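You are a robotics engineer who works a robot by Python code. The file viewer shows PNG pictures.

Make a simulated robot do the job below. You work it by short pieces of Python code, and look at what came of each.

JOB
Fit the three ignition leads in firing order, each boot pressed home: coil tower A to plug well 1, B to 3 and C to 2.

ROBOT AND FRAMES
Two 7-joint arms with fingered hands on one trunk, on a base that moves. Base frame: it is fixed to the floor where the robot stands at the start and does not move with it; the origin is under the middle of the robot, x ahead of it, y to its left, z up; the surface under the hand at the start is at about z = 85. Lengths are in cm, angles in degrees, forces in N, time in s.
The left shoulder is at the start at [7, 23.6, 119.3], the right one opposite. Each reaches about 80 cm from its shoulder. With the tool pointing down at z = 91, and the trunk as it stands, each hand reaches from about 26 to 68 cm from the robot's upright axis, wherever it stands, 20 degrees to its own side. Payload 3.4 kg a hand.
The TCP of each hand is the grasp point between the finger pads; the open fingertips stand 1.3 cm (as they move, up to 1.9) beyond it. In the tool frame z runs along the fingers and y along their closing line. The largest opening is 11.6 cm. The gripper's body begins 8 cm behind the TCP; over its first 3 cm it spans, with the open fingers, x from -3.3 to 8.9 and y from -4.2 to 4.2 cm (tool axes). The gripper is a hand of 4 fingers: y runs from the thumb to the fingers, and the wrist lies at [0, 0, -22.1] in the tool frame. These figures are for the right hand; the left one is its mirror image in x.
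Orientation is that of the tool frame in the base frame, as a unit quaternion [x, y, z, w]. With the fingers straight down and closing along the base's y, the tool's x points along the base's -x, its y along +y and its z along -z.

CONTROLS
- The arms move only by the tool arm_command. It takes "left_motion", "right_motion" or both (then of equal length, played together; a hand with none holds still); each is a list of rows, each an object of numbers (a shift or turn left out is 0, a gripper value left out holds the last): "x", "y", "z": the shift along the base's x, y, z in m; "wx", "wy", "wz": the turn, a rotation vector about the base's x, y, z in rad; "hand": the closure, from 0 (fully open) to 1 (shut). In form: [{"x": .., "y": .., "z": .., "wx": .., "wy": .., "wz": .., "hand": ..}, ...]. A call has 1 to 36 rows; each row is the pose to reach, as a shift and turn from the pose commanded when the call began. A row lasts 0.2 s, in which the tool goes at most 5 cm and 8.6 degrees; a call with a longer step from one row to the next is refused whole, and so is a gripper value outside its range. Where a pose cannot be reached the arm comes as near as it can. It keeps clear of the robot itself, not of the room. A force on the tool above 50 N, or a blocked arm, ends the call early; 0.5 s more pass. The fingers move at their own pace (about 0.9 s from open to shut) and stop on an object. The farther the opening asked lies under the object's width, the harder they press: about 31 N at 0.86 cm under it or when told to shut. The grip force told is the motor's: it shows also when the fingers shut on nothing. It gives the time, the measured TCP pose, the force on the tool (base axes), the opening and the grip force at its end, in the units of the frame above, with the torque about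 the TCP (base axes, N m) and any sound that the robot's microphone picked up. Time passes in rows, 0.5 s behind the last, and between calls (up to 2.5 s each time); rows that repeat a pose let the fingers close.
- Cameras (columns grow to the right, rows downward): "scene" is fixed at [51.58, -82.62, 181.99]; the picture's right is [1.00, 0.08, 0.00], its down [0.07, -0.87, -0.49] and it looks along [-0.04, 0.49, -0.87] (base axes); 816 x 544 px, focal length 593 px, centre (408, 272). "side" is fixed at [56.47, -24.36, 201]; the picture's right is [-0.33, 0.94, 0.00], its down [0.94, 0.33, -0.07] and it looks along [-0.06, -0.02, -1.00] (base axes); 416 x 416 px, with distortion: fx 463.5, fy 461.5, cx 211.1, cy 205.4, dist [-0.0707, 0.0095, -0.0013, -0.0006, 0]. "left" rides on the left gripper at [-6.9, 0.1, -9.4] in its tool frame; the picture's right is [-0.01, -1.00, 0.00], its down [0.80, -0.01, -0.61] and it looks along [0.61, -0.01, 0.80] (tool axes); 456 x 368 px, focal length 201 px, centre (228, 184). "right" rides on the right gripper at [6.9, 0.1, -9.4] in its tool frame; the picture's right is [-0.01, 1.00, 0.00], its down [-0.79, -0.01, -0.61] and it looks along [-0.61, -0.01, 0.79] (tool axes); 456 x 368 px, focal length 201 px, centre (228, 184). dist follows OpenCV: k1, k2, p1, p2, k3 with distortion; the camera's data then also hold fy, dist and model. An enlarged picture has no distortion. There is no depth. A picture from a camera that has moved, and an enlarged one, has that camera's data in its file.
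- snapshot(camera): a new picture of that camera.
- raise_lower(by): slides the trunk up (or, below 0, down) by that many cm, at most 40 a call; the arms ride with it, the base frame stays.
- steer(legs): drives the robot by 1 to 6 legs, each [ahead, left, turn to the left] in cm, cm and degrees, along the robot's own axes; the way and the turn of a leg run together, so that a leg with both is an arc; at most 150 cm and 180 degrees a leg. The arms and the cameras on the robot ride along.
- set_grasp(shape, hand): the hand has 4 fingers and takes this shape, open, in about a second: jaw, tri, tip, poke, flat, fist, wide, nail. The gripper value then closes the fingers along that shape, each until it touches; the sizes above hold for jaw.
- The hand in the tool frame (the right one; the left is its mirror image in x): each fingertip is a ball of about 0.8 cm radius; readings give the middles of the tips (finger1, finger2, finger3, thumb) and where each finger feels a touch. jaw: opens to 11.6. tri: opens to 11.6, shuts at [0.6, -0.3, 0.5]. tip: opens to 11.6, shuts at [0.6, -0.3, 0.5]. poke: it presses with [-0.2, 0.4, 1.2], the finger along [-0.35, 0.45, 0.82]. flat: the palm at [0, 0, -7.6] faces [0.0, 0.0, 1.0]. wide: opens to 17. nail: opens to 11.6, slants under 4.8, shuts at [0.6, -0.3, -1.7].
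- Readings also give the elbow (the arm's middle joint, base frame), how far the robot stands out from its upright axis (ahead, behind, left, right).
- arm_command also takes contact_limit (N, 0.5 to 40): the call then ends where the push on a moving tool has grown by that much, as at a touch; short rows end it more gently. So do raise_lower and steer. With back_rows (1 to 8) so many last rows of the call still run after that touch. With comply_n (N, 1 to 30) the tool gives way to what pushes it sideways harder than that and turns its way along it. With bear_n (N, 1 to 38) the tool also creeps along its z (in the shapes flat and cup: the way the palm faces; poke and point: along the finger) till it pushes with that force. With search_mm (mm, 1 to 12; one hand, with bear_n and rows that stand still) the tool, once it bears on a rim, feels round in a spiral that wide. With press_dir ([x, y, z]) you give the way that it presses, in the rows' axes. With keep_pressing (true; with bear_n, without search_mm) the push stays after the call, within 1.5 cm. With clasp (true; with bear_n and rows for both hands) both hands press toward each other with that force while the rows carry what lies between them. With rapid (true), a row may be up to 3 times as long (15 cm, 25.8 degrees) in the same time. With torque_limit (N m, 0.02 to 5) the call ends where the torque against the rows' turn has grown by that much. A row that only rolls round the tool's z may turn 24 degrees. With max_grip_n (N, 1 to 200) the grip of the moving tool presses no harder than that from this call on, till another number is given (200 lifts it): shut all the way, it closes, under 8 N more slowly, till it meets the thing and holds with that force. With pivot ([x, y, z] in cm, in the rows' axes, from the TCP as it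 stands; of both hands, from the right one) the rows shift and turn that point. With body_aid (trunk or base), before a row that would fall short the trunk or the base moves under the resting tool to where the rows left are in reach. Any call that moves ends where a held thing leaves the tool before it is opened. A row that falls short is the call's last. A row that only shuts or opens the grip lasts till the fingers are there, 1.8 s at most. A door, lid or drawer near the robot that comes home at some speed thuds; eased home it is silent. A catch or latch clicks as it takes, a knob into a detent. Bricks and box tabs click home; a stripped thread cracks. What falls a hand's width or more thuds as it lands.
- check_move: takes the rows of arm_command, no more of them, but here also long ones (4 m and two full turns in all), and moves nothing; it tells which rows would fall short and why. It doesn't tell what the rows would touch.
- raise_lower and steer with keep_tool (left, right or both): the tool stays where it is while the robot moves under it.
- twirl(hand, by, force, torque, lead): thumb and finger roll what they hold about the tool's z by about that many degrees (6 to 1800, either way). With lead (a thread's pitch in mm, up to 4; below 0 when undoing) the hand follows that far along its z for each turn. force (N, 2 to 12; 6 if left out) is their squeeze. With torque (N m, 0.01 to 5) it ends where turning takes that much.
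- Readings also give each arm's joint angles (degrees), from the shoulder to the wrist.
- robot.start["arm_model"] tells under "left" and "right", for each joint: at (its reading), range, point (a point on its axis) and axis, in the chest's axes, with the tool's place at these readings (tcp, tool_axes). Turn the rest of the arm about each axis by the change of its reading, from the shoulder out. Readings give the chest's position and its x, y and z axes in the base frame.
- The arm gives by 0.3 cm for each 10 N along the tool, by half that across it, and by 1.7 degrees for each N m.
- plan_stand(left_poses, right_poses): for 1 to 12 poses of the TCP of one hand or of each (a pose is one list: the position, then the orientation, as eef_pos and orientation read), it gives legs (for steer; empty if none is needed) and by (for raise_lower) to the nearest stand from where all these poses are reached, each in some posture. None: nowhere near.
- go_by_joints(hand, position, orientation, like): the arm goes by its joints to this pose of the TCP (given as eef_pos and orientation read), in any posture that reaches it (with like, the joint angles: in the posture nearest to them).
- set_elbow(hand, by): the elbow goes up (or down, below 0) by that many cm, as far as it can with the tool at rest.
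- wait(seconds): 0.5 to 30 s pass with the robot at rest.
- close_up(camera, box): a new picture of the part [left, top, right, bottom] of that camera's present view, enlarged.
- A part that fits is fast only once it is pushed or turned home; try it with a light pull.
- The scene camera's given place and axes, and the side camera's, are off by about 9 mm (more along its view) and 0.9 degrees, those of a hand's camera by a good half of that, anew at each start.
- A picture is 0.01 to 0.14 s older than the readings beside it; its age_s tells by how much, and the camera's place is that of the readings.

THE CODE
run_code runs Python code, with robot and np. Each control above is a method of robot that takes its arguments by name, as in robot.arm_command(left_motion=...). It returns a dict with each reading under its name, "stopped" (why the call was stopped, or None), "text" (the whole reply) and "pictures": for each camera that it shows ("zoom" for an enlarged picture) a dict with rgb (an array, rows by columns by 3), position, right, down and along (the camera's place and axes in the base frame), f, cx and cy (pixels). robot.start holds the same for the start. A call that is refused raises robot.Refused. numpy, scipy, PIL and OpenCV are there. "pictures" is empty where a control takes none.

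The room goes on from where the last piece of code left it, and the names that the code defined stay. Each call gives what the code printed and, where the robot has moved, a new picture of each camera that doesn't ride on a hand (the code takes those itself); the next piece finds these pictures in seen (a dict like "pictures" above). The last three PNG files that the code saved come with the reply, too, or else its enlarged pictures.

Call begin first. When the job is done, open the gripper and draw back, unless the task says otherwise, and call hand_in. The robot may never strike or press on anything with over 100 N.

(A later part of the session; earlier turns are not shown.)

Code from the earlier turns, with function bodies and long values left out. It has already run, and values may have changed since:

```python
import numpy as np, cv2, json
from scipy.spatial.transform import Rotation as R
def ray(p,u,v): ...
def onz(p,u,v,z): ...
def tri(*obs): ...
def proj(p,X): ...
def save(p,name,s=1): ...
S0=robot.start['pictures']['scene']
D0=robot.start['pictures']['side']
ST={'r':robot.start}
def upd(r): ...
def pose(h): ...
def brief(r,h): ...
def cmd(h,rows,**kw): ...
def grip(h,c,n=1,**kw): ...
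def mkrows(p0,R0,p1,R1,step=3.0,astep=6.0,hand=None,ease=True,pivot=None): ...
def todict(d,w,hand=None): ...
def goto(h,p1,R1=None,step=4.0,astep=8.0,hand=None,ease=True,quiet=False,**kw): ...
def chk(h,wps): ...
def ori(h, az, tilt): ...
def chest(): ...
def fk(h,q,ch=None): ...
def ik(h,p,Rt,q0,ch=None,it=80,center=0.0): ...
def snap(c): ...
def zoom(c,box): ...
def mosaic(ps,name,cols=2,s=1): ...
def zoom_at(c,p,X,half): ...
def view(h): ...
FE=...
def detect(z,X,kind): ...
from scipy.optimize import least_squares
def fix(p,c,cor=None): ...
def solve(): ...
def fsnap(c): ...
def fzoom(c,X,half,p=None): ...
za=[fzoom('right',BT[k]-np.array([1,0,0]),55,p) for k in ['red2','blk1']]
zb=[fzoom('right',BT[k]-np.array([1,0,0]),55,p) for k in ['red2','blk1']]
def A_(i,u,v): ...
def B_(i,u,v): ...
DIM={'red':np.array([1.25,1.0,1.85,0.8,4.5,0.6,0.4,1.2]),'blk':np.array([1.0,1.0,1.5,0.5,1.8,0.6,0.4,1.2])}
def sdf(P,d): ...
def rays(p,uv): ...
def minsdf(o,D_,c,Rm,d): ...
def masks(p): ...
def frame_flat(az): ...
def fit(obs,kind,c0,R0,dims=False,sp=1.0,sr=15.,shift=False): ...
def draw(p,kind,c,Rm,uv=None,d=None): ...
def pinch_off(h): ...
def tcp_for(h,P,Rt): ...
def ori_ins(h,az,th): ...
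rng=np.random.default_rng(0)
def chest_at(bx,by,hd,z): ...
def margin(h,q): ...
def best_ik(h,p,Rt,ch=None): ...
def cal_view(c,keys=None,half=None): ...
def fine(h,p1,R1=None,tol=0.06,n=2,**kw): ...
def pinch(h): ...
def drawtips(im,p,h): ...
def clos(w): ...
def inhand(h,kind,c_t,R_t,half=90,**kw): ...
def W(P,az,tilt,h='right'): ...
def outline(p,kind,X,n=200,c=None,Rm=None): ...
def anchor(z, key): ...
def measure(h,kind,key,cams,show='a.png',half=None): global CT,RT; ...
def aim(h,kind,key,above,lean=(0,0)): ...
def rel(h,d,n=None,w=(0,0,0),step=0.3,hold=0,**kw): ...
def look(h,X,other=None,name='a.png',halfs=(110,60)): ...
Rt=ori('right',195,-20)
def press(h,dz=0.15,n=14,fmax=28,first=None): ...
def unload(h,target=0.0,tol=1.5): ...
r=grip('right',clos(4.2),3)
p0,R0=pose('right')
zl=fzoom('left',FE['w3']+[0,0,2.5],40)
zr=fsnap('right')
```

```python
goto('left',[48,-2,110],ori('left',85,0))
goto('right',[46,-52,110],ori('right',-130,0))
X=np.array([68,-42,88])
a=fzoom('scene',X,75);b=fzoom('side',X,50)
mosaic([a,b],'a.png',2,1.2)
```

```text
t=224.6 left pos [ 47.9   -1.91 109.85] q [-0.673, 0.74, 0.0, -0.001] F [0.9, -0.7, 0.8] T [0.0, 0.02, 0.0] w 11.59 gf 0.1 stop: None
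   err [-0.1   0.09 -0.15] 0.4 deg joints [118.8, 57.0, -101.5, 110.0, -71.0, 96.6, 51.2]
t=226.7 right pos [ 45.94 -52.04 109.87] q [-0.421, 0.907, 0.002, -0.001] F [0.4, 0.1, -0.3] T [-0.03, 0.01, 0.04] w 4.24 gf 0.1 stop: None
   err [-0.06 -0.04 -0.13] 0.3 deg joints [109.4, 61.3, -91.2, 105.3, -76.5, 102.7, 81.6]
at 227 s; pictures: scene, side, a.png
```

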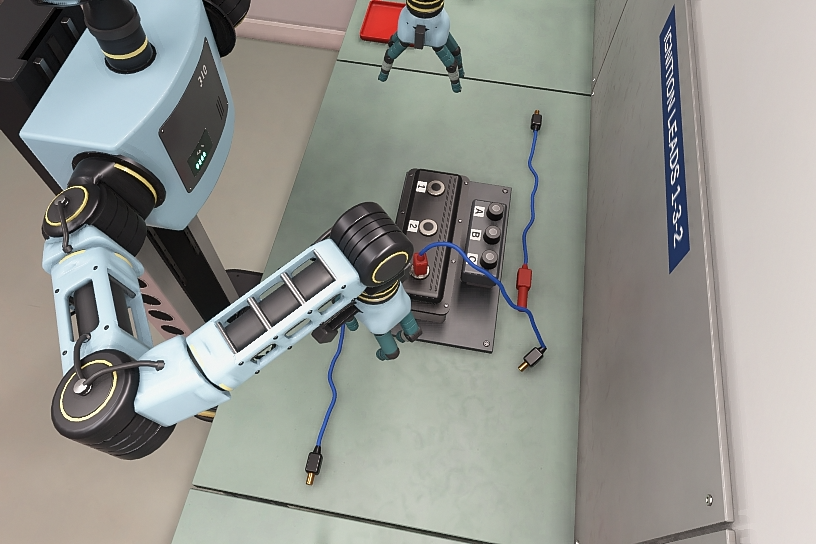

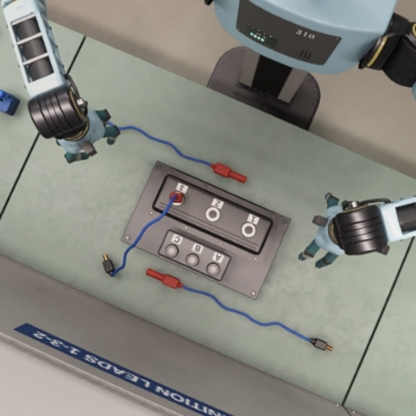

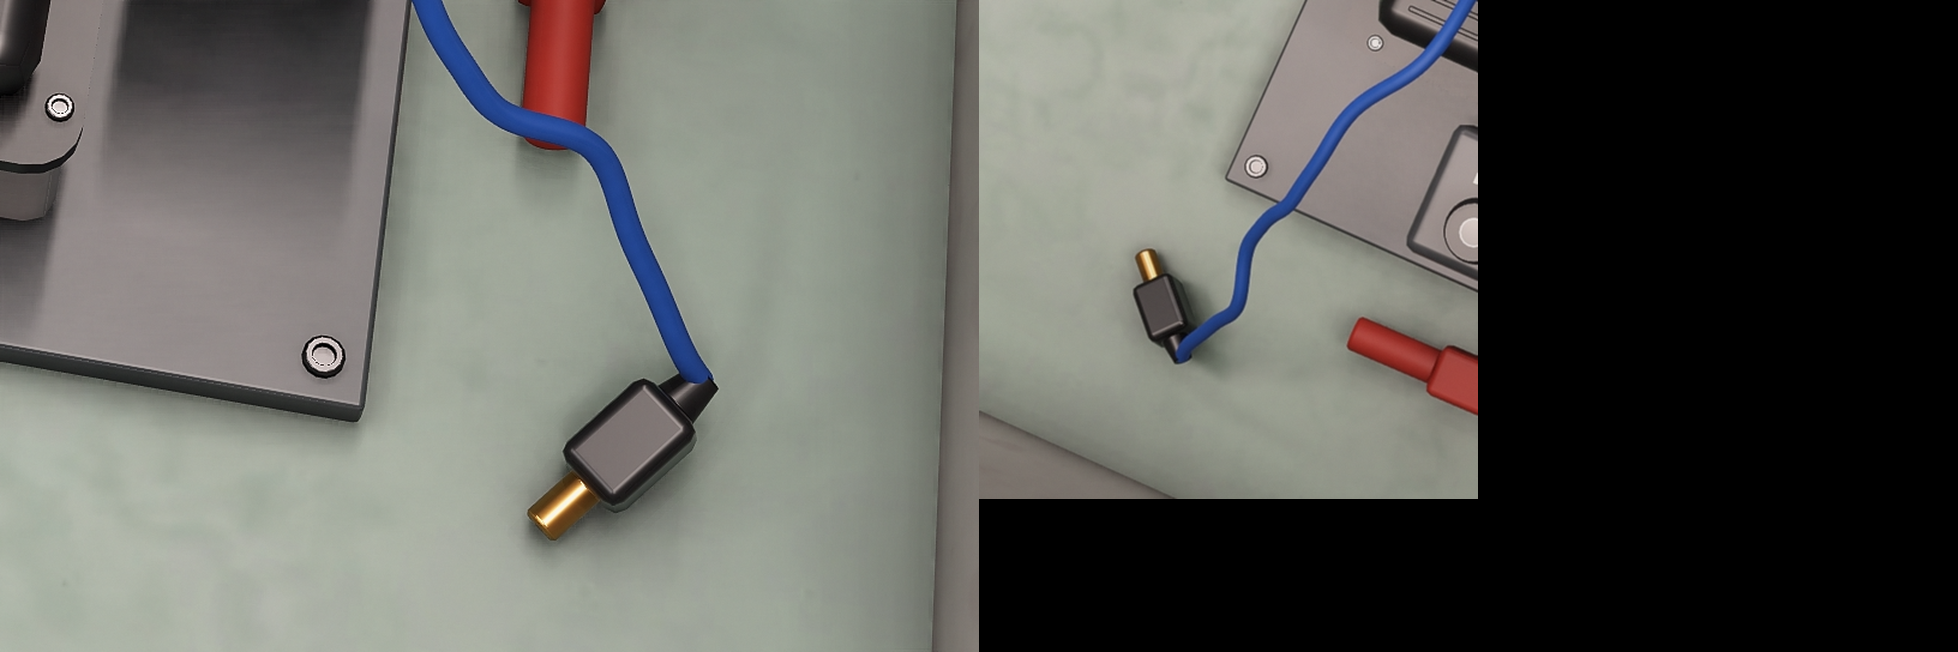

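```python
from scipy import ndimage as ndi
def blue_dt(p):
    m=masks(p)['blue'];din=ndi.distance_transform_edt(m);dout=ndi.distance_transform_edt(~m)
    return dout-din
def projN(p,X):
    d=X-p['position'];z=d@p['along']
    return np.stack([p['cx']+p['f']*(d@p['right'])/z,p['cy']+p.get('fy',p['f'])*(d@p['down'])/z],-1),z
def trace(ps,start,dir0,n=36,step=1.0,beam=60):
    dts=[blue_dt(p) for p in ps]
    def cost(X):
        c=0
        for p,dt in zip(ps,dts):
            uv,z=projN(p,X);H,W_=dt.shape
            ins=(uv[:,0]>0)&(uv[:,0]<W_-1)&(uv[:,1]>0)&(uv[:,1]<H-1)&(z>1)
            d=ndi.map_coordinates(dt,[uv[:,1]-.5,uv[:,0]-.5],order=1,mode='nearest')*z/p['f']+0.35
            c=c+np.where(ins,np.minimum(np.maximum(d,0),1.2)**2,0.5)
        return c
    g=rng.normal(size=(600,3));g/=np.linalg.norm(g,axis=1)[:,None]
    paths=[(0,[np.array(start,float)],np.array(dir0,float)/np.linalg.norm(dir0))]
    for i in range(n):
        new=[]
        for c0,pts,d in paths:
            dd=d+g[rng.integers(0,600,60)]*rng.uniform(0,1.2 if i==0 else .6,(60,1));dd/=np.linalg.norm(dd,axis=1)[:,None]
            X=pts[-1]+dd*step;c=c0+cost(X)+(0 if i==0 else 1.5)*(1-dd@d)+10*np.maximum(85.3-X[:,2],0)
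            for j in np.argsort(c)[:6]:new.append((c[j],pts+[X[j]],dd[j]))
        new.sort(key=lambda a:a[0]);paths=new[:beam]
    return np.array(paths[0][1]),paths[0][0]
def drawpath(p,P):
    im=p['rgb'].copy();uv,_=projN(p,np.array(P))
    for u,v in uv:cv2.circle(im,(int(u),int(v)),2,(255,255,0),-1)
    return im
X=np.array([62,-38,95]);a=fzoom('scene',X,140);b=fzoom('side',X,80)
cab,cst=trace([a,b],FE['w3']+[0,0,5.1],[0,0,1],n=35);print(cst);print(cab[::2].round(1))
mosaic([drawpath(a,cab),drawpath(b,cab)],'a.png',2,1)
```

```text
1.0686308158317668
[[ 50.8 -33.4  99.7]
 [ 51.6 -33.5 101.5]
 [ 52.5 -33.6 103.3]
 [ 54.  -33.9 104.6]
 [ 55.9 -34.3 105. ]
 [ 57.5 -35.4 104.5]
 [ 58.9 -36.6 103.7]
 [ 60.6 -37.2 102.8]
 [ 62.2 -37.7 101.8]
 [ 63.8 -38.3 100.7]
 [ 64.9 -39.2  99.3]
 [ 66.  -39.8  97.8]
 [ 67.4 -40.   96.3]
 [ 69.  -39.8  95.2]
 [ 70.2 -40.1  93.7]
 [ 71.  -40.8  92. ]
 [ 71.9 -41.6  90.4]
 [ 72.9 -42.3  88.8]]
at 227 s; pictures: a.png
```

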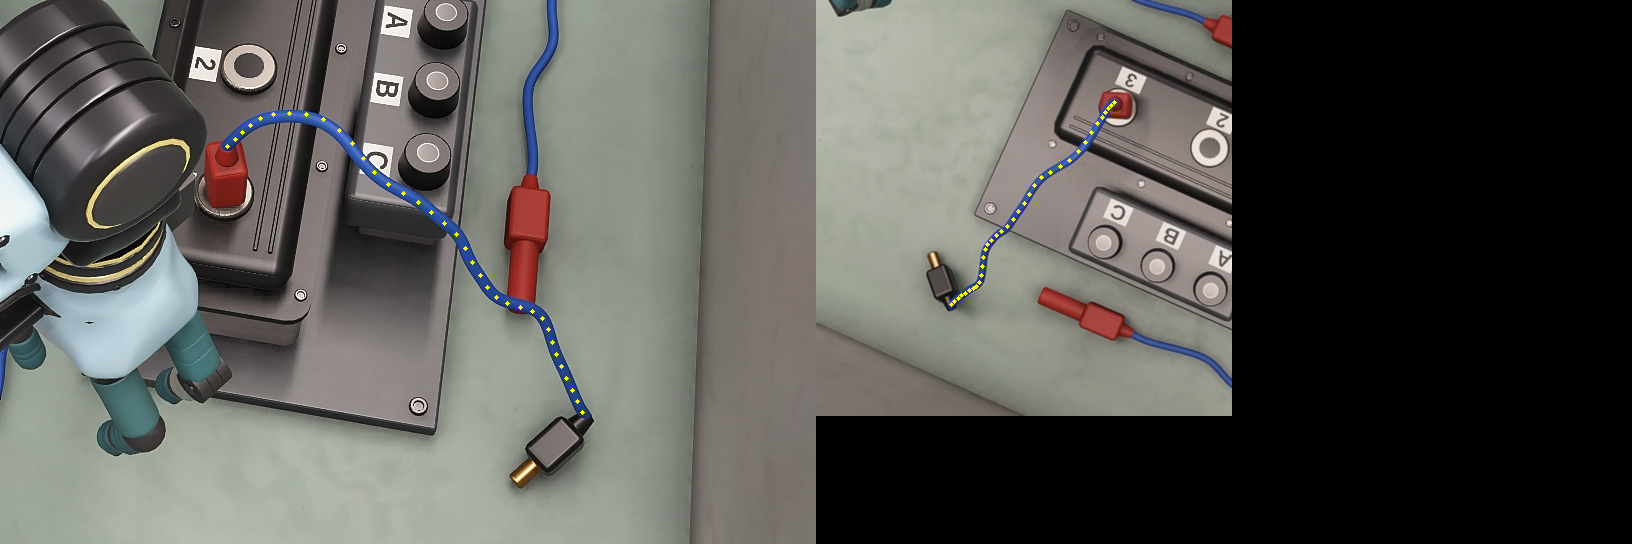

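```python
S0f=fix(S0,'scene');L0=fix(robot.start['pictures']['left'],'left');D0f=fix(D0,'side')
for zz_ in (15,20,25,30):print(zz_,onz(S0f,228,299,zz_),onz(S0f,243,265,zz_),onz(D0f,297,93,zz_),onz(D0f,335,108,zz_))
p=fsnap('left');
goto('left',[40,-8,108],ori('left',0,0))
p=fsnap('left');save(p,'a.png',2)
```

```text
15 [-9.48 -5.46 15.  ] [-7.64  7.19 15.  ] [-10.97  -8.26  15.  ] [-10.28   8.61  15.  ]
20 [-7.66 -7.78 20.  ] [-5.88  4.5  20.  ] [-9.16 -8.68 20.  ] [-8.49  7.73 20.  ]
25 [ -5.85 -10.11  25.  ] [-4.12  1.8  25.  ] [-7.35 -9.11 25.  ] [-6.69  6.86 25.  ]
30 [ -4.03 -12.43  30.  ] [-2.36 -0.9  30.  ] [-5.54 -9.54 30.  ] [-4.9   5.98 30.  ]
t=230.5 left pos [ 40.24  -8.1  108.07] q [-0.002, 1.0, -0.002, 0.002] F [0.5, 0.5, 0.1] T [-0.02, 0.01, 0.0] w 11.59 gf 0.0 stop: None
   err [ 0.24 -0.1   0.07] 0.4 deg joints [115.2, 54.2, -94.6, 126.1, -69.0, 93.8, -13.7]
at 231 s; pictures: scene, side, a.png
```

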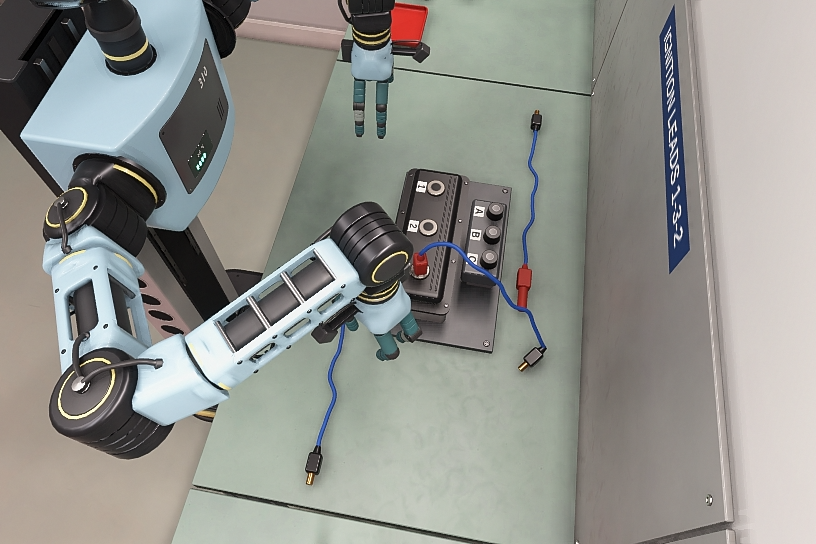

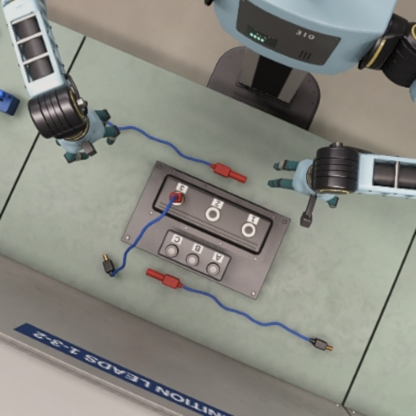

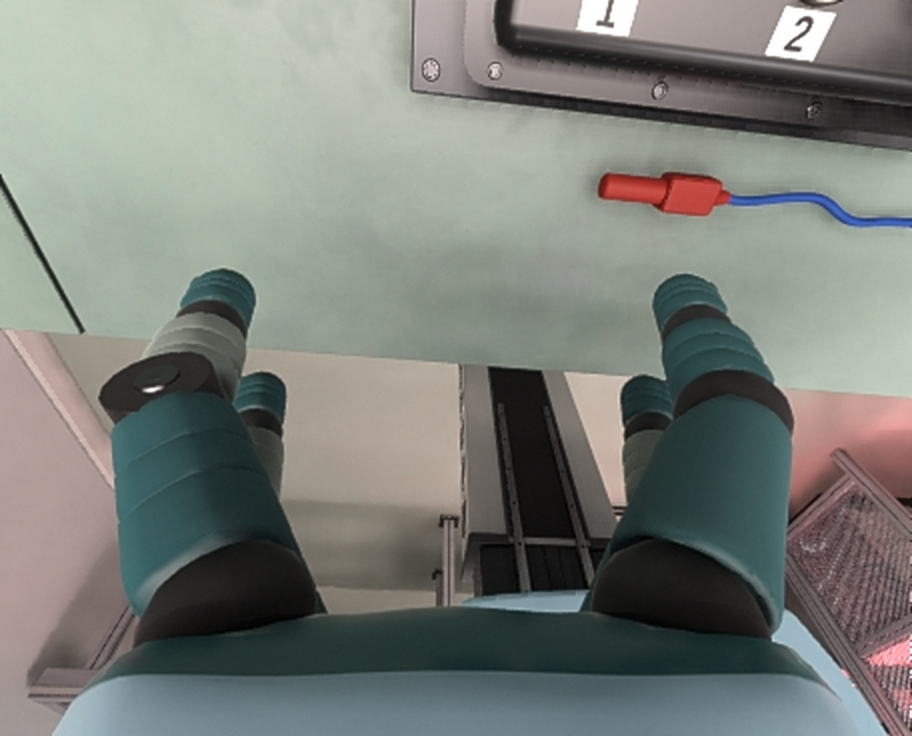

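```python
goto('left',[36,0,110],ori('left',85,0))
r=upd(robot.steer(legs=[[12,-1,0]],contact_limit=10));print(r['stopped'],r['robot x, y, heading'],r['chest position'])
P=np.array([71.7,-44.7,86.05])
wps=[W([68,-50,100],-132,8),W(P+[-3,-3.3,1],-132,8),W(P,-132,8),W([71,-48,87],-60,8),W([70,-50,87],10,8),W([70,-50,86],10,65),W([68,-48,100],0,30),W([65,-40,105],-50,-25),W([63,-25.3,103],-60,-25),W([63,-25.3,97.7],-60,-25)]
print(chk('right',wps)['text'])
q=ST['r']['right_joint angles']
for p_,R_ in wps:
    q,ep,ea,pts=ik('right',p_,R_,q,center=0.1);print(q.round(),round(ep,2),round(ea,2),pts[3],pts[5])
```

```text
t=234.1 left pos [ 35.85   0.1  110.17] q [-0.674, 0.739, -0.001, -0.002] F [-0.5, 0.6, 0.2] T [-0.03, 0.0, 0.0] w 11.59 gf 0.2 stop: None
   err [-0.15  0.1   0.17] 0.4 deg joints [123.2, 75.0, -95.4, 136.2, -64.4, 101.7, 62.4]
None [15.08, -23.54, -4.1] [15.43, -23.45, 119.55]
right hand would fall short: row 6 (row 6: joint 5 at its end (1 is at the shoulder); short by 0.3 cm and 14.0 degrees; another posture of the arm reaches the last pose; with body_aid the robot looks for a place from which the rows are in reach)
right fingertips at the last pose, as now bent (base frame): [[62.3, -29.7, 95.9], [60.4, -26.8, 97.5], [65.6, -23.8, 97.5], [67.3, -26.8, 95.9]]
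[ 103.   39. -104.   78.  -81.   94.   76.] 0.0 0.0 [ 42.14 -63.68 124.09] [ 68.85 -49.07 122.63]
[  85.   33. -100.   72.  -92.   84.   77.] 0.0 0.0 [ 43.8  -61.69 116.91] [ 69.55 -47.07 109.68]
[ 82.  23. -99.  58. -92.  84.  74.] 0.0 0.0 [ 45.99 -56.94 115.75] [ 72.55 -43.77 108.68]
[  83.   32.  -98.   69. -100.   78.    5.] 0.0 0.0 [ 44.16 -60.95 116.3 ] [ 70.38 -46.91 109.64]
[ 80.  39. -93.  75. -98.  72. -67.] 0.0 0.0 [ 42.12 -63.81 115.51] [ 68.77 -50.22 109.64]
[  -5.   18.   -4.  110. -156.   38.  -97.] 0.0 0.0 [ 20.47 -55.61  93.4 ] [ 50.63 -53.42  97.27]
[  70.   53.  -65.  110. -121.   82.  -41.] 0.0 0.0 [ 36.88 -68.78 114.48] [ 58.36 -48.   120.52]
[ 98.  31. -94.  64. -59.  97.  -9.] 0.0 0.0 [ 44.32 -60.7  122.79] [ 72.25 -48.63 124.67]
[ 96.  20. -93.  73. -61.  83.  17.] 0.0 0.0 [ 46.5  -56.   122.06] [ 68.65 -35.06 122.67]
[ 89.  21. -92.  74. -66.  80.  16.] 0.0 0.0 [ 46.59 -56.05 118.9 ] [ 68.65 -35.06 117.37]
at 237 s; pictures: scene, side
```

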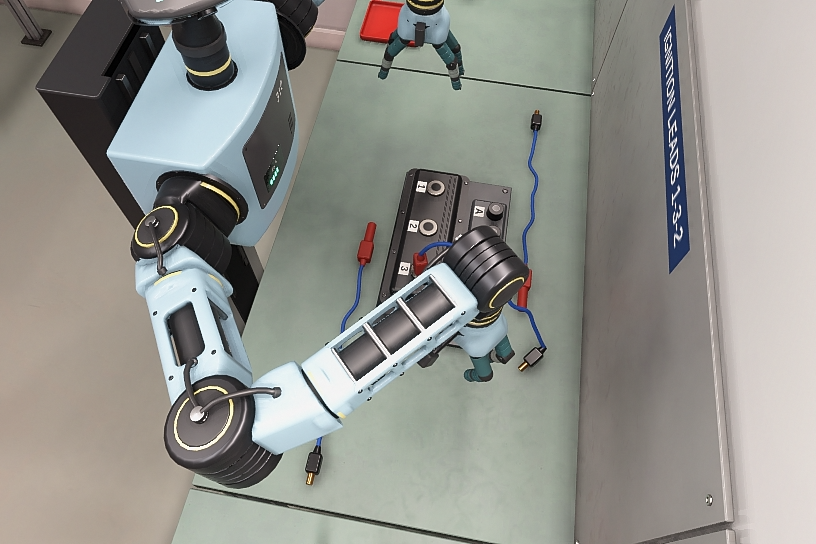

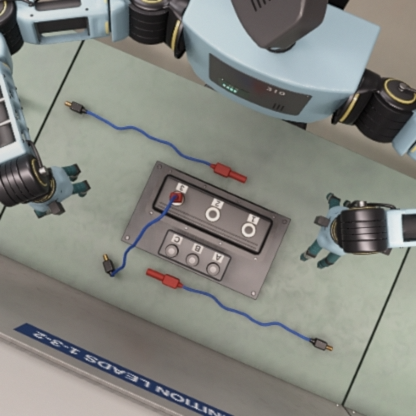

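```python
for az in (15,20,25,30,40,50):
    wps=[W([68,-50,100],-132,8),W(P,-132,8),W([71,-48,87],-60,8),W([70,-50,87],az,8),W([70,-50,86],az,62),W([69,-49,98],az,20),W([65,-40,105],-50,-25),W([63,-25.3,103],-60,-25)]
    print(az,chk('right',wps)['text'].split('\n')[0])
    q=ST['r']['right_joint angles']
    for p_,R_ in wps[:4]+[W([70,-50,86],az,t) for t in (20,30,40,50,56,62)]:
        q,ep,ea,pts=ik('right',p_,R_,q)
    print('   ',q.round(),round(ep,2),round(ea,2),pts[3],pts[5])
```

```text
15 every row is in reach
    [  12.   54.  -35.  109. -163.   27.  -52.] 0.0 0.0 [ 24.86 -68.78 103.02] [ 51.6  -54.93  98.29]
20 every row is in reach
    [  25.   62.  -52.  107. -163.   19.  -43.] 0.0 0.0 [ 26.72 -70.95 107.06] [ 52.1  -56.51  98.29]
25 every row is in reach
    [  40.   66.  -70.  104. -163.   12.  -38.] 0.0 0.0 [ 28.24 -71.87 110.04] [ 52.73 -58.05  98.29]
30 every row is in reach
    [  50.   67.  -81.  101. -145.    5.  -55.] 0.0 0.0 [ 29.17 -72.13 111.64] [ 53.5  -59.52  98.29]
40 every row is in reach
    [  45.   66.  -73.   94.  -47.   14. -159.] 0.0 0.0 [ 29.21 -71.77 110.62] [ 55.41 -62.25  98.28]
50 right hand would fall short: row 4, 5, 6, 7 (row 4: joint 5, 7 at its end (1 is at the shoulder); short by 0.4 cm and 50.0 degrees; another posture of the arm reaches the last pose; with body_aid the robot looks for a place from which the rows are in reach)
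    [  43.   62.  -66.   86.  -42.   30. -171.] 0.0 0.01 [ 30.11 -70.96 109.44] [ 57.75 -64.6   98.28]
at 237 s; pictures: scene, side
```

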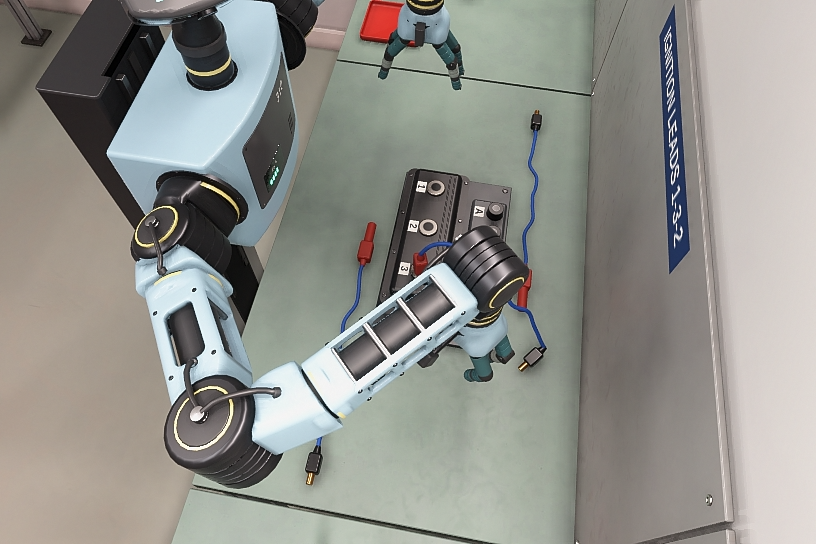

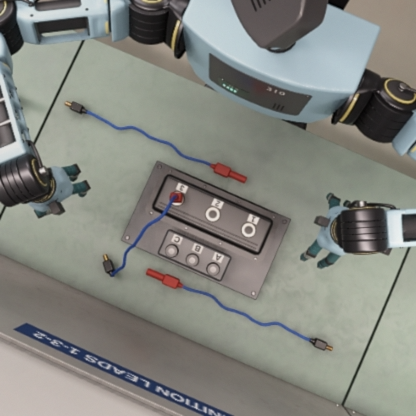

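```python
def edges(p,kind,c,Rm,gate,n=220):
    im=cv2.GaussianBlur(np.ascontiguousarray(p['rgb']),(0,0),1.0)
    g=(np.sqrt(im/255.)*255).astype(np.uint8)
    E=cv2.Canny(g,25,60)>0
    m=masks(p);E&=cv2.dilate(m['teal'].astype(np.uint8),np.ones((9,9)))==0
    v,u=np.nonzero(E);uv=np.c_[u,v]+.5
    D_=rays(p,uv);ok=np.linalg.norm(np.cross(D_,c+Rm[:,2]*0.5-p['position']),axis=1)<(3.6 if kind=='blk' else 6.5)
    uv=uv[ok];D_=D_[ok]
    s=minsdf(p['position'],D_,c,Rm,DIM[kind]);uv=uv[np.abs(s)<gate]
    return uv[::max(1,len(uv)//n)]
def fit(obs,kind,c0,R0,dims=False,sp=1.0,sr=15.,shift=False,off=1.0,prior=None,fss=(10,1.5),flat=False,quiet=False):
    obs=[(p,uv) for p,uv in obs if len(uv)]
    RD=[(p['position'],rays(p,uv),off*0.5*np.linalg.norm(p['position']-c0)/p['f'],p) for p,uv in obs]
    n=len(obs);nd=8 if dims else 0;ns=2*n if shift else 0
    def un(x): return c0+x[:3],R0@R.from_rotvec(x[3:6]).as_matrix(),DIM[kind]+(x[6:14] if dims else 0)
    ss=np.array([[0.3,0.3] if np.linalg.norm(o-c0)>60 else [0.02,0.02] for o,_,_,_ in RD]).ravel()[:ns]
    def res(x):
        c,Rm,d=un(x);e=[]
        for i,(o,D_,of,p) in enumerate(RD):
            sh=x[6+nd+2*i]*p['right']+x[7+nd+2*i]*p['down'] if shift else 0
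            e.append((minsdf(o+sh,D_,c,Rm,d)+of)/0.03)
        e=np.concatenate(e);e=np.sign(e)*FS[0]*np.sqrt(np.log1p((e/FS[0])**2))
        pr=[x[:3]/sp,np.degrees(x[3:6])/sr,x[6:6+nd]/0.1,x[6+nd:]/ss]
        if flat:pr.append(np.array([(c[2]-86.02)/0.01,Rm[2,2]/0.003,Rm[2,0]/0.003]))
        if prior:pr.append(prior(c,Rm))
        RAW[0]=e
        return np.concatenate([e]+pr)
    x=np.zeros(6+nd+ns);FS=[0];RAW=[0]
    for fs in fss: FS[0]=fs;x=least_squares(res,x,x_scale=0.1,max_nfev=15,xtol=1e-4,ftol=1e-4).x
    res(x);e=RAW[0]
    if not quiet:print('  fit: med |e| %.3f cm, inliers %.2f'%(np.median(np.abs(e))*.03,np.mean(np.abs(e)<1.5)),x[6+nd:] if shift else '')
    return un(x)
def efit(ps,kind,c,Rm,gates=(0.4,0.2,0.1),dims=False,**kw):
    for g in gates:
        ob=[(p,edges(p,kind,c,Rm,g)) for p in ps]
        c,Rm,d=fit(ob,kind,c,Rm,off=0,fss=(g/0.03/3,),dims=dims and g==gates[-1],quiet=g!=gates[-1],**kw)
    return c,Rm,d,ob
DIM['blk']=np.array([1.0,1.0,1.52,0.53,1.8,0.72,0.46,1.25])
goto('right',*W([68,-50,97],-132,8),hand=clos(5.0))
z1_=fzoom('right',P,45)
goto('right',*W([68.5,-48.3,91],-132,8))
z2_=fzoom('right',P,50)
print(onz(z1_,228,184,86),onz(z2_,228,184,86))
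mosaic([draw(z,'blk',P,frame_flat(-132)) for z in (z1_,z2_)],'a.png',2,1.7)
```

```text
t=239.2 right pos [ 66.8  -51.25  97.54] q [-0.406, 0.911, -0.03, -0.064] F [-0.6, 0.7, -0.9] T [0.03, 0.0, 0.02] w 5.0 gf 0.1 stop: None
   err [ 0.02  0.1  -0.17] 0.2 deg joints [96.9, 39.3, -100.4, 79.6, -85.6, 92.9, 77.6]
t=240.3 right pos [ 67.2  -49.69  91.8 ] q [-0.407, 0.911, -0.025, -0.064] F [0.1, 0.4, 0.3] T [0.01, 0.0, -0.01] w 5.0 gf 0.0 stop: None
   err [-0.08 -0.04  0.09] 0.4 deg joints [90.8, 35.9, -101.8, 76.7, -88.1, 86.8, 78.4]
[ 71.69 -44.78  86.  ] [ 71.71 -44.73  86.  ]
at 240 s; pictures: scene, side, a.png
```

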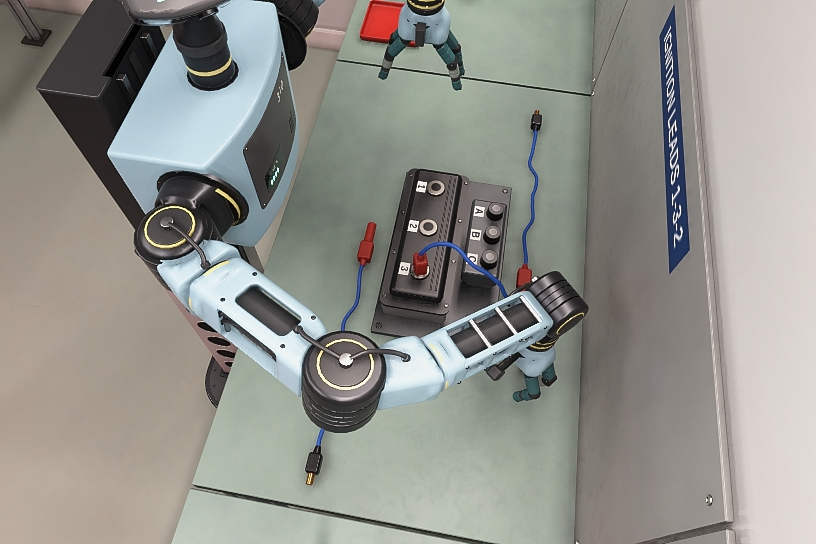

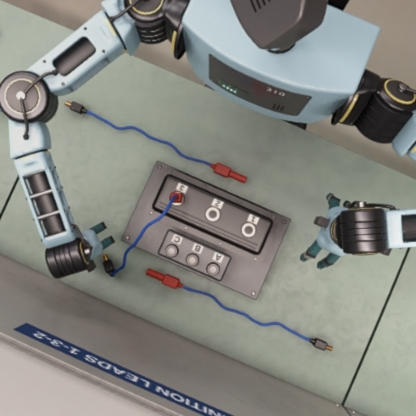

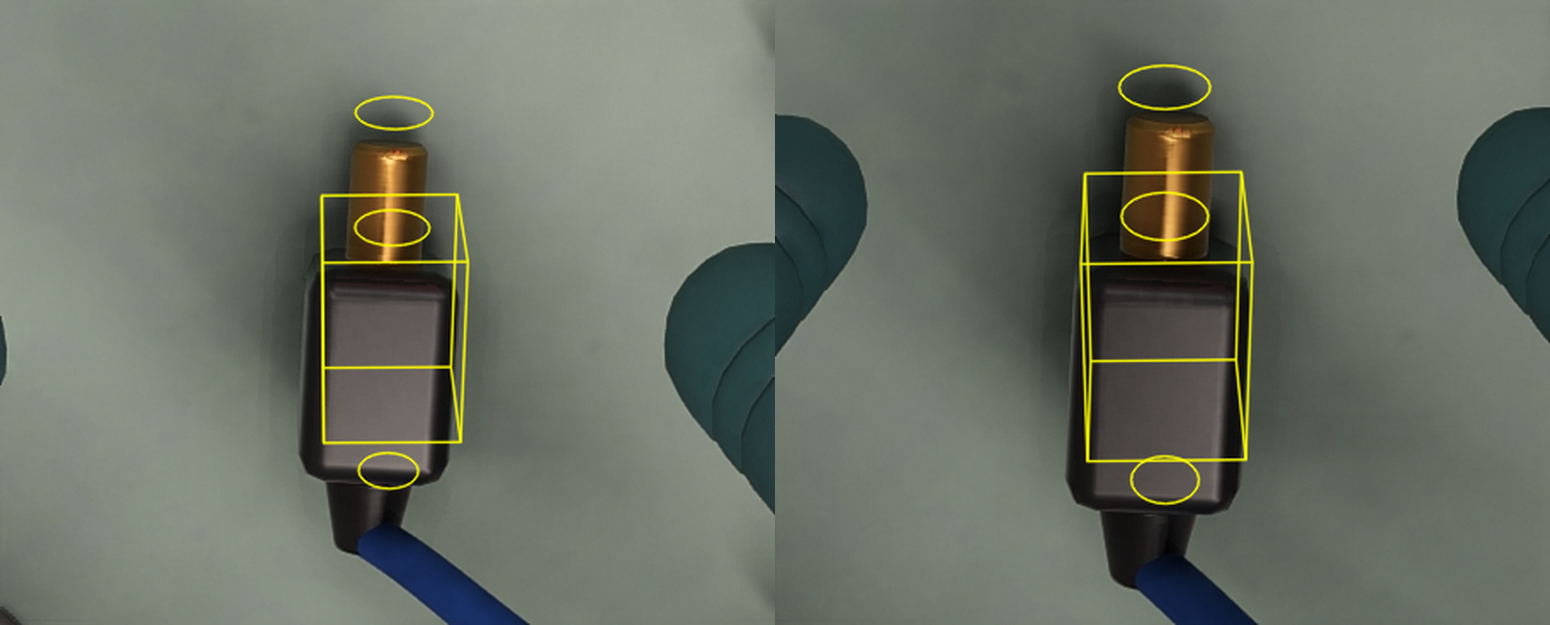

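```python
c1,R1,d1,ob1=efit([za[1],zb[1]],'blk',np.array([36.82,-66.05,86.0]),frame_flat(-95),gates=(0.3,0.15,0.1),dims=True,flat=True,shift=True);print(c1,R1[:,2],d1)
a_=frame_flat(-130)[:,2]
c,Rm,d,ob=efit([z1_,z2_],'blk',P-0.7*a_+0.15*np.array([0.74,-0.67,0]),frame_flat(-134),gates=(0.3,0.15,0.1),dims=True,flat=True,shift=True);print(c,Rm[:,2],np.degrees(np.arctan2(Rm[1,2],Rm[0,2])),d)
mosaic([draw(p,'blk',c,Rm,uv,d) for p,uv in ob]+[draw(p,'blk',c1,R1,uv,d1) for p,uv in ob1],'a.png',2,1.5)
```

```text
fit: med |e| 0.018 cm, inliers 0.85 [-0.03 -0.03  0.03  0.04]
[ 36.79 -65.99  86.02] [-0.07 -1.   -0.  ] [1.04 0.99 1.52 0.53 1.76 0.7  0.44 1.29]
  fit: med |e| 0.024 cm, inliers 0.88 [ 0.01 -0.01 -0.01  0.01]
[ 72.43 -44.23  86.02] [-0.72 -0.7  -0.  ] -135.81608124370248 [1.02 0.98 1.52 0.55 1.84 0.62 0.46 1.37]
at 240 s; pictures: a.png
```

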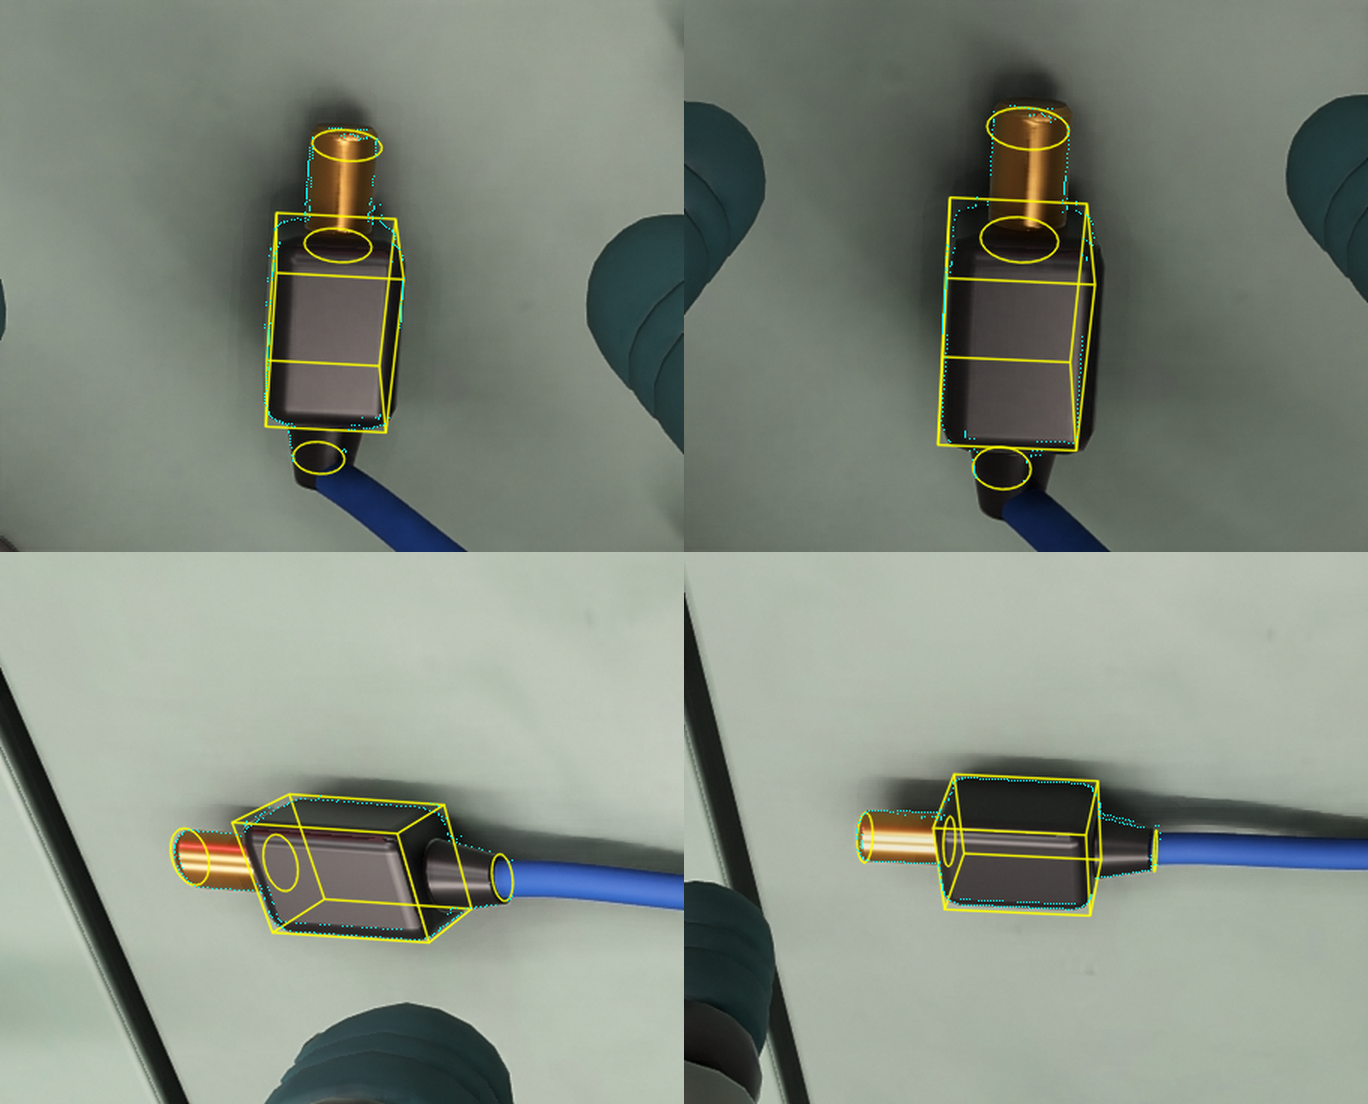

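```python
DIM['blk']=np.array([1.02,1.0,1.52,0.54,1.8,0.7,0.44,1.27])
def frame(az,pitch):  # pitch>0: tip down
    M=frame_flat(az);return M@R.from_euler('x',pitch,degrees=True).as_matrix()
print(frame(-134,14)[:,2])
zs_=fzoom('side',c,35)
c,Rm,d,ob=efit([z1_,z2_],'blk',np.array([72.2,-44.35,86.35]),frame(-134,13),gates=(0.25,0.15,0.08),shift=True);print(c,Rm[:,2],np.degrees(np.arctan2(Rm[1,2],Rm[0,2])),Rm[:,0])
mosaic([draw(p,'blk',c,Rm,uv,d) for p,uv in ob],'a.png',2,1.5)
```

```text
[-0.67 -0.7  -0.24]
  fit: med |e| 0.016 cm, inliers 0.99 [ 0.04  0.   -0.04 -0.  ]
[ 72.25 -44.36  86.37] [-0.69 -0.67 -0.28] -135.85678770715185 [ 0.68 -0.73  0.06]
at 240 s; pictures: a.png
```

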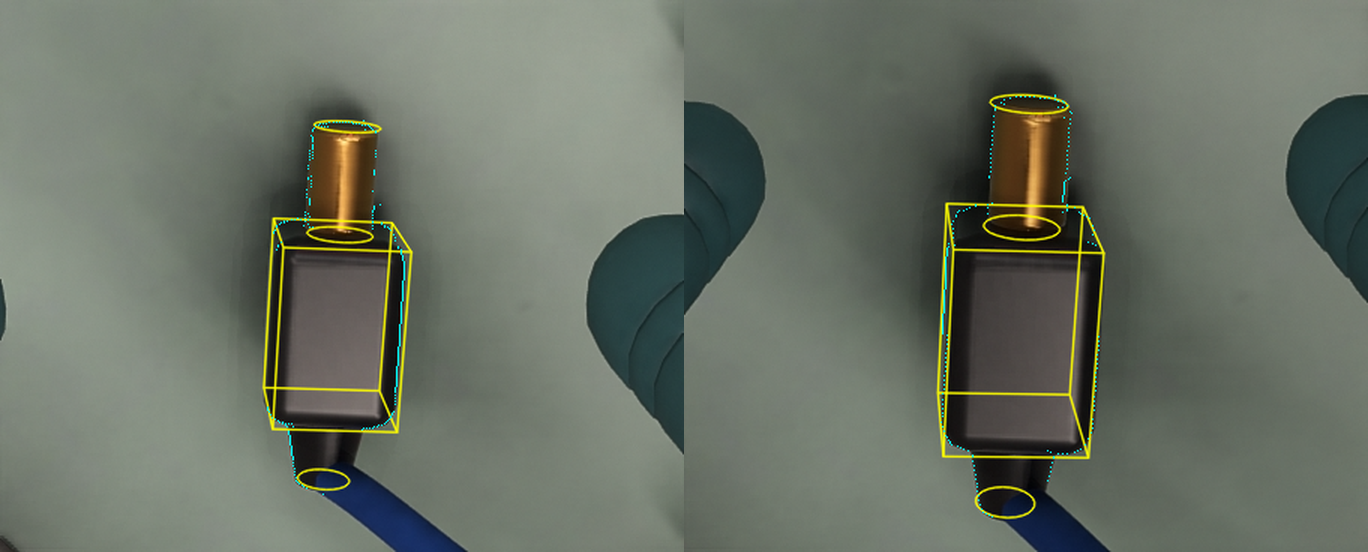

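```python
PO={'right':np.array([-1.9,-0.22,0.42]),'left':np.array([1.9,0,0.42])}
def pinch_off(h):return PO[h]
azp=-135.5;a_=frame_flat(azp)[:,2];P=c.copy()
goto('right',*W(P+2.5*a_+[0,0,1.2],azp,6),hand=clos(4.2),step=1.5)
fine('right',*W(P,azp,6),step=0.6,contact_limit=4)
z=fzoom('right',P,80)
c2,Rm2,d,ob=efit([z],'blk',c,Rm,gates=(0.3,0.15,0.08),sp=0.2,sr=3);print(c2,Rm2[:,2],pinch('right'))
mosaic([drawtips(draw(z,'blk',c2,Rm2,ob[0][1]),z,'right'),fsnap('right')],'a.png',2,1.7)
```

```text
t=242.3 right pos [ 69.08 -47.2   88.22] q [-0.378, 0.924, -0.022, -0.048] F [-0.9, -0.6, 0.7] T [0.03, 0.0, 0.01] w 4.17 gf 0.1 stop: None
   err [0.08 0.05 0.03] 0.3 deg joints [88.7, 29.6, -104.8, 69.8, -87.0, 81.0, 81.6]
t=245.8 right pos [ 70.57 -45.42  86.98] q [-0.378, 0.924, -0.022, -0.05] F [-0.3, -0.5, -0.4] T [-0.02, -0.04, 0.0] w 4.17 gf 0.0 stop: None
   err [-0.21  0.08 -0.01]
  fit: med |e| 0.017 cm, inliers 1.00 
[ 72.4  -44.33  86.36] [-0.69 -0.67 -0.29] [ 72.04 -44.29  86.36]
at 246 s; pictures: scene, side, a.png
```

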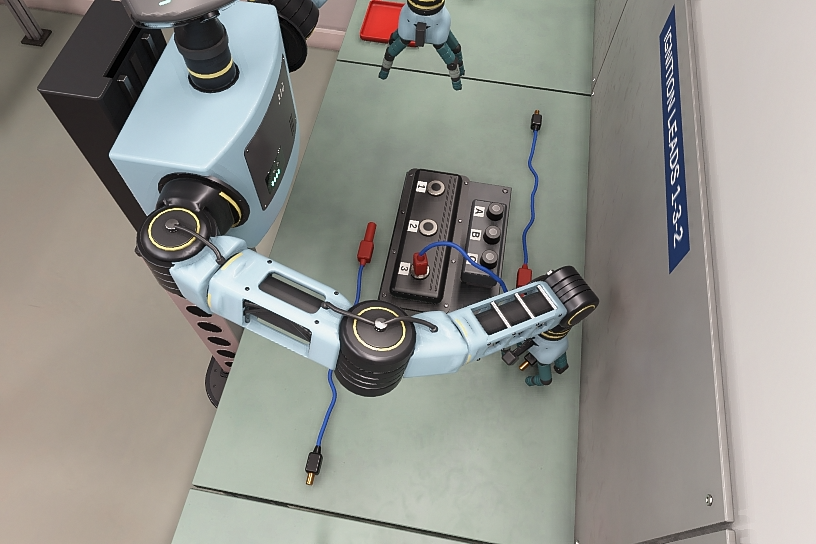

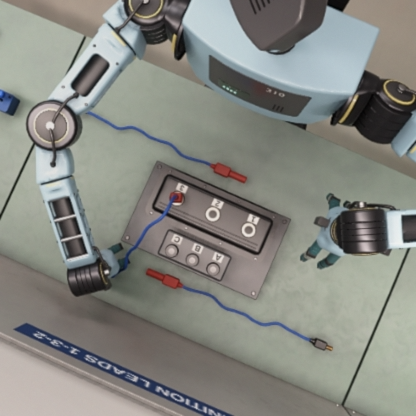

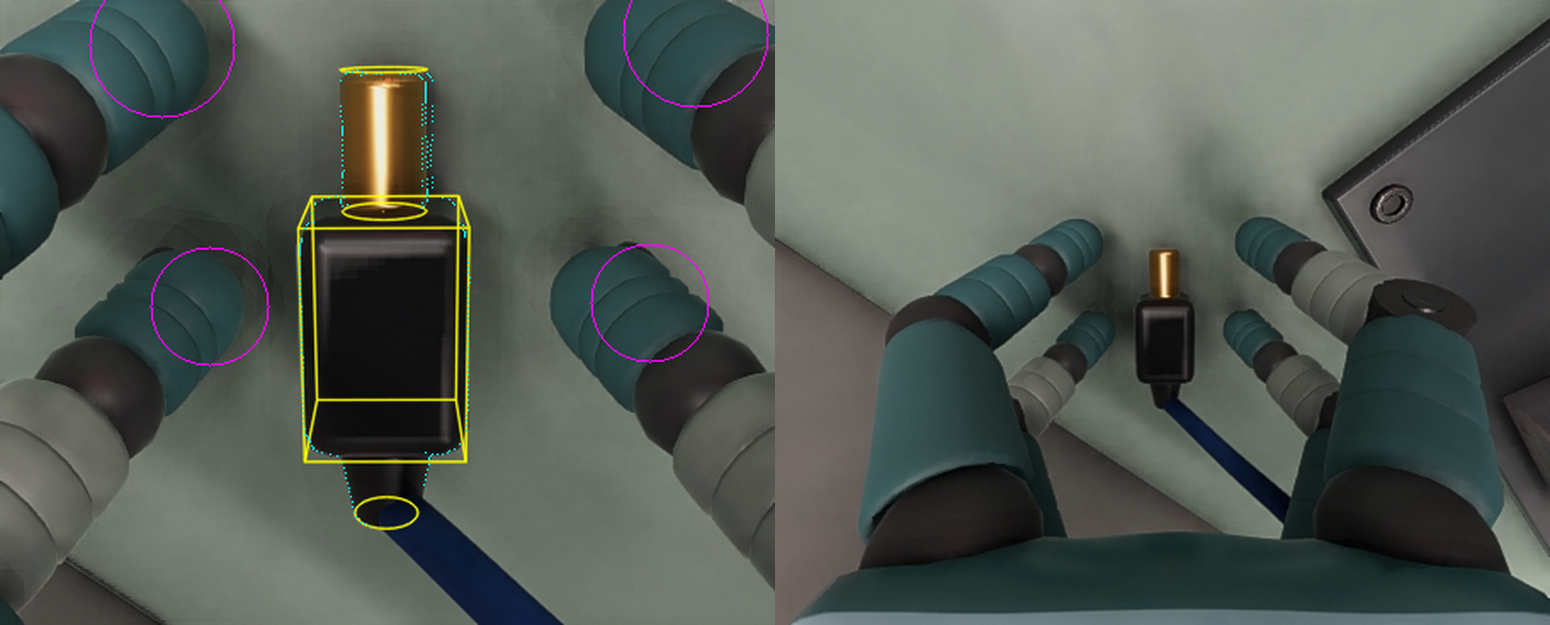

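```python
rel('right',[0.3,0,0],n=1,hold=2);print(pinch('right'))
r=cmd('right',[{'hand':clos(w)} for w in (3.2,2.5,2.0,1.6,1.3,1.3,1.3)]);brief(r,'right');print(r['right_touch'],r['right_fingertips'])
pp,Rr=pose('right');CT=Rr.inv().apply(c2-pp);RT=Rr.inv().as_matrix()@Rm2;print(CT,RT[:,2])
rel('right',[-0.5,-0.8,1.5],step=0.5)
def own(h,kind,half=80,gates=(0.3,0.15,0.08),**kw):
    global CT,RT
    pp,Rr=pose(h);c0=pp+Rr.apply(CT);R0=Rr.as_matrix()@RT
    z=fzoom(h,c0,half)
    c,Rm,d,ob=efit([z],kind,c0,R0,gates=gates,sp=0.05,sr=8,**kw)
    CT=Rr.inv().apply(c-pp);RT=Rr.inv().as_matrix()@Rm
    print('CT',CT,'axis',RT[:,2],'angle from tool z %.1f'%np.degrees(np.arccos(RT[2,2])),'world axis',Rm[:,2])
    return draw(z,kind,c,Rm,ob[0][1])
im=own('right','blk');mosaic([im,fsnap('right')],'a.png',2,1.7)
```

```text
t=246.5 right pos [ 70.79 -45.56  87.1 ] q [-0.378, 0.924, -0.022, -0.05] F [0.2, 0.9, 0.3] T [-0.01, 0.01, 0.03] w 4.17 gf 0.0 stop: None
      right_mean force: [0.36, -0.63, 0.11]
[ 72.26 -44.43  86.48]
t=249.4 right pos [ 70.93 -45.39  87.15] q [-0.378, 0.924, -0.022, -0.049] F [1.5, 0.2, 1.5] T [0.04, -0.04, 0.0] w 1.4 gf 0.1 stop: None
[None, [-1.76, 1.06, 0.54], [-1.88, -1.12, 0.52], None] [[1.95, 1.4, 0.5], [-1.9, 1.72, 0.44], [-1.89, -1.63, 0.53], [1.88, -1.36, 0.41]]
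[-1.87 -0.28  0.59] [0.92 0.01 0.4 ]
t=250.8 right pos [ 70.57 -46.23  88.49] q [-0.378, 0.924, -0.022, -0.05] F [-0.5, 0.3, 0.9] T [0.02, 0.01, 0.01] w 1.34 gf 0.1 stop: None
  fit: med |e| 0.022 cm, inliers 1.00 
CT [-2.17 -0.19  0.77] axis [0.9  0.02 0.43] angle from tool z 64.7 world axis [-0.69 -0.65 -0.33]
at 251 s; pictures: scene, side, a.png
```

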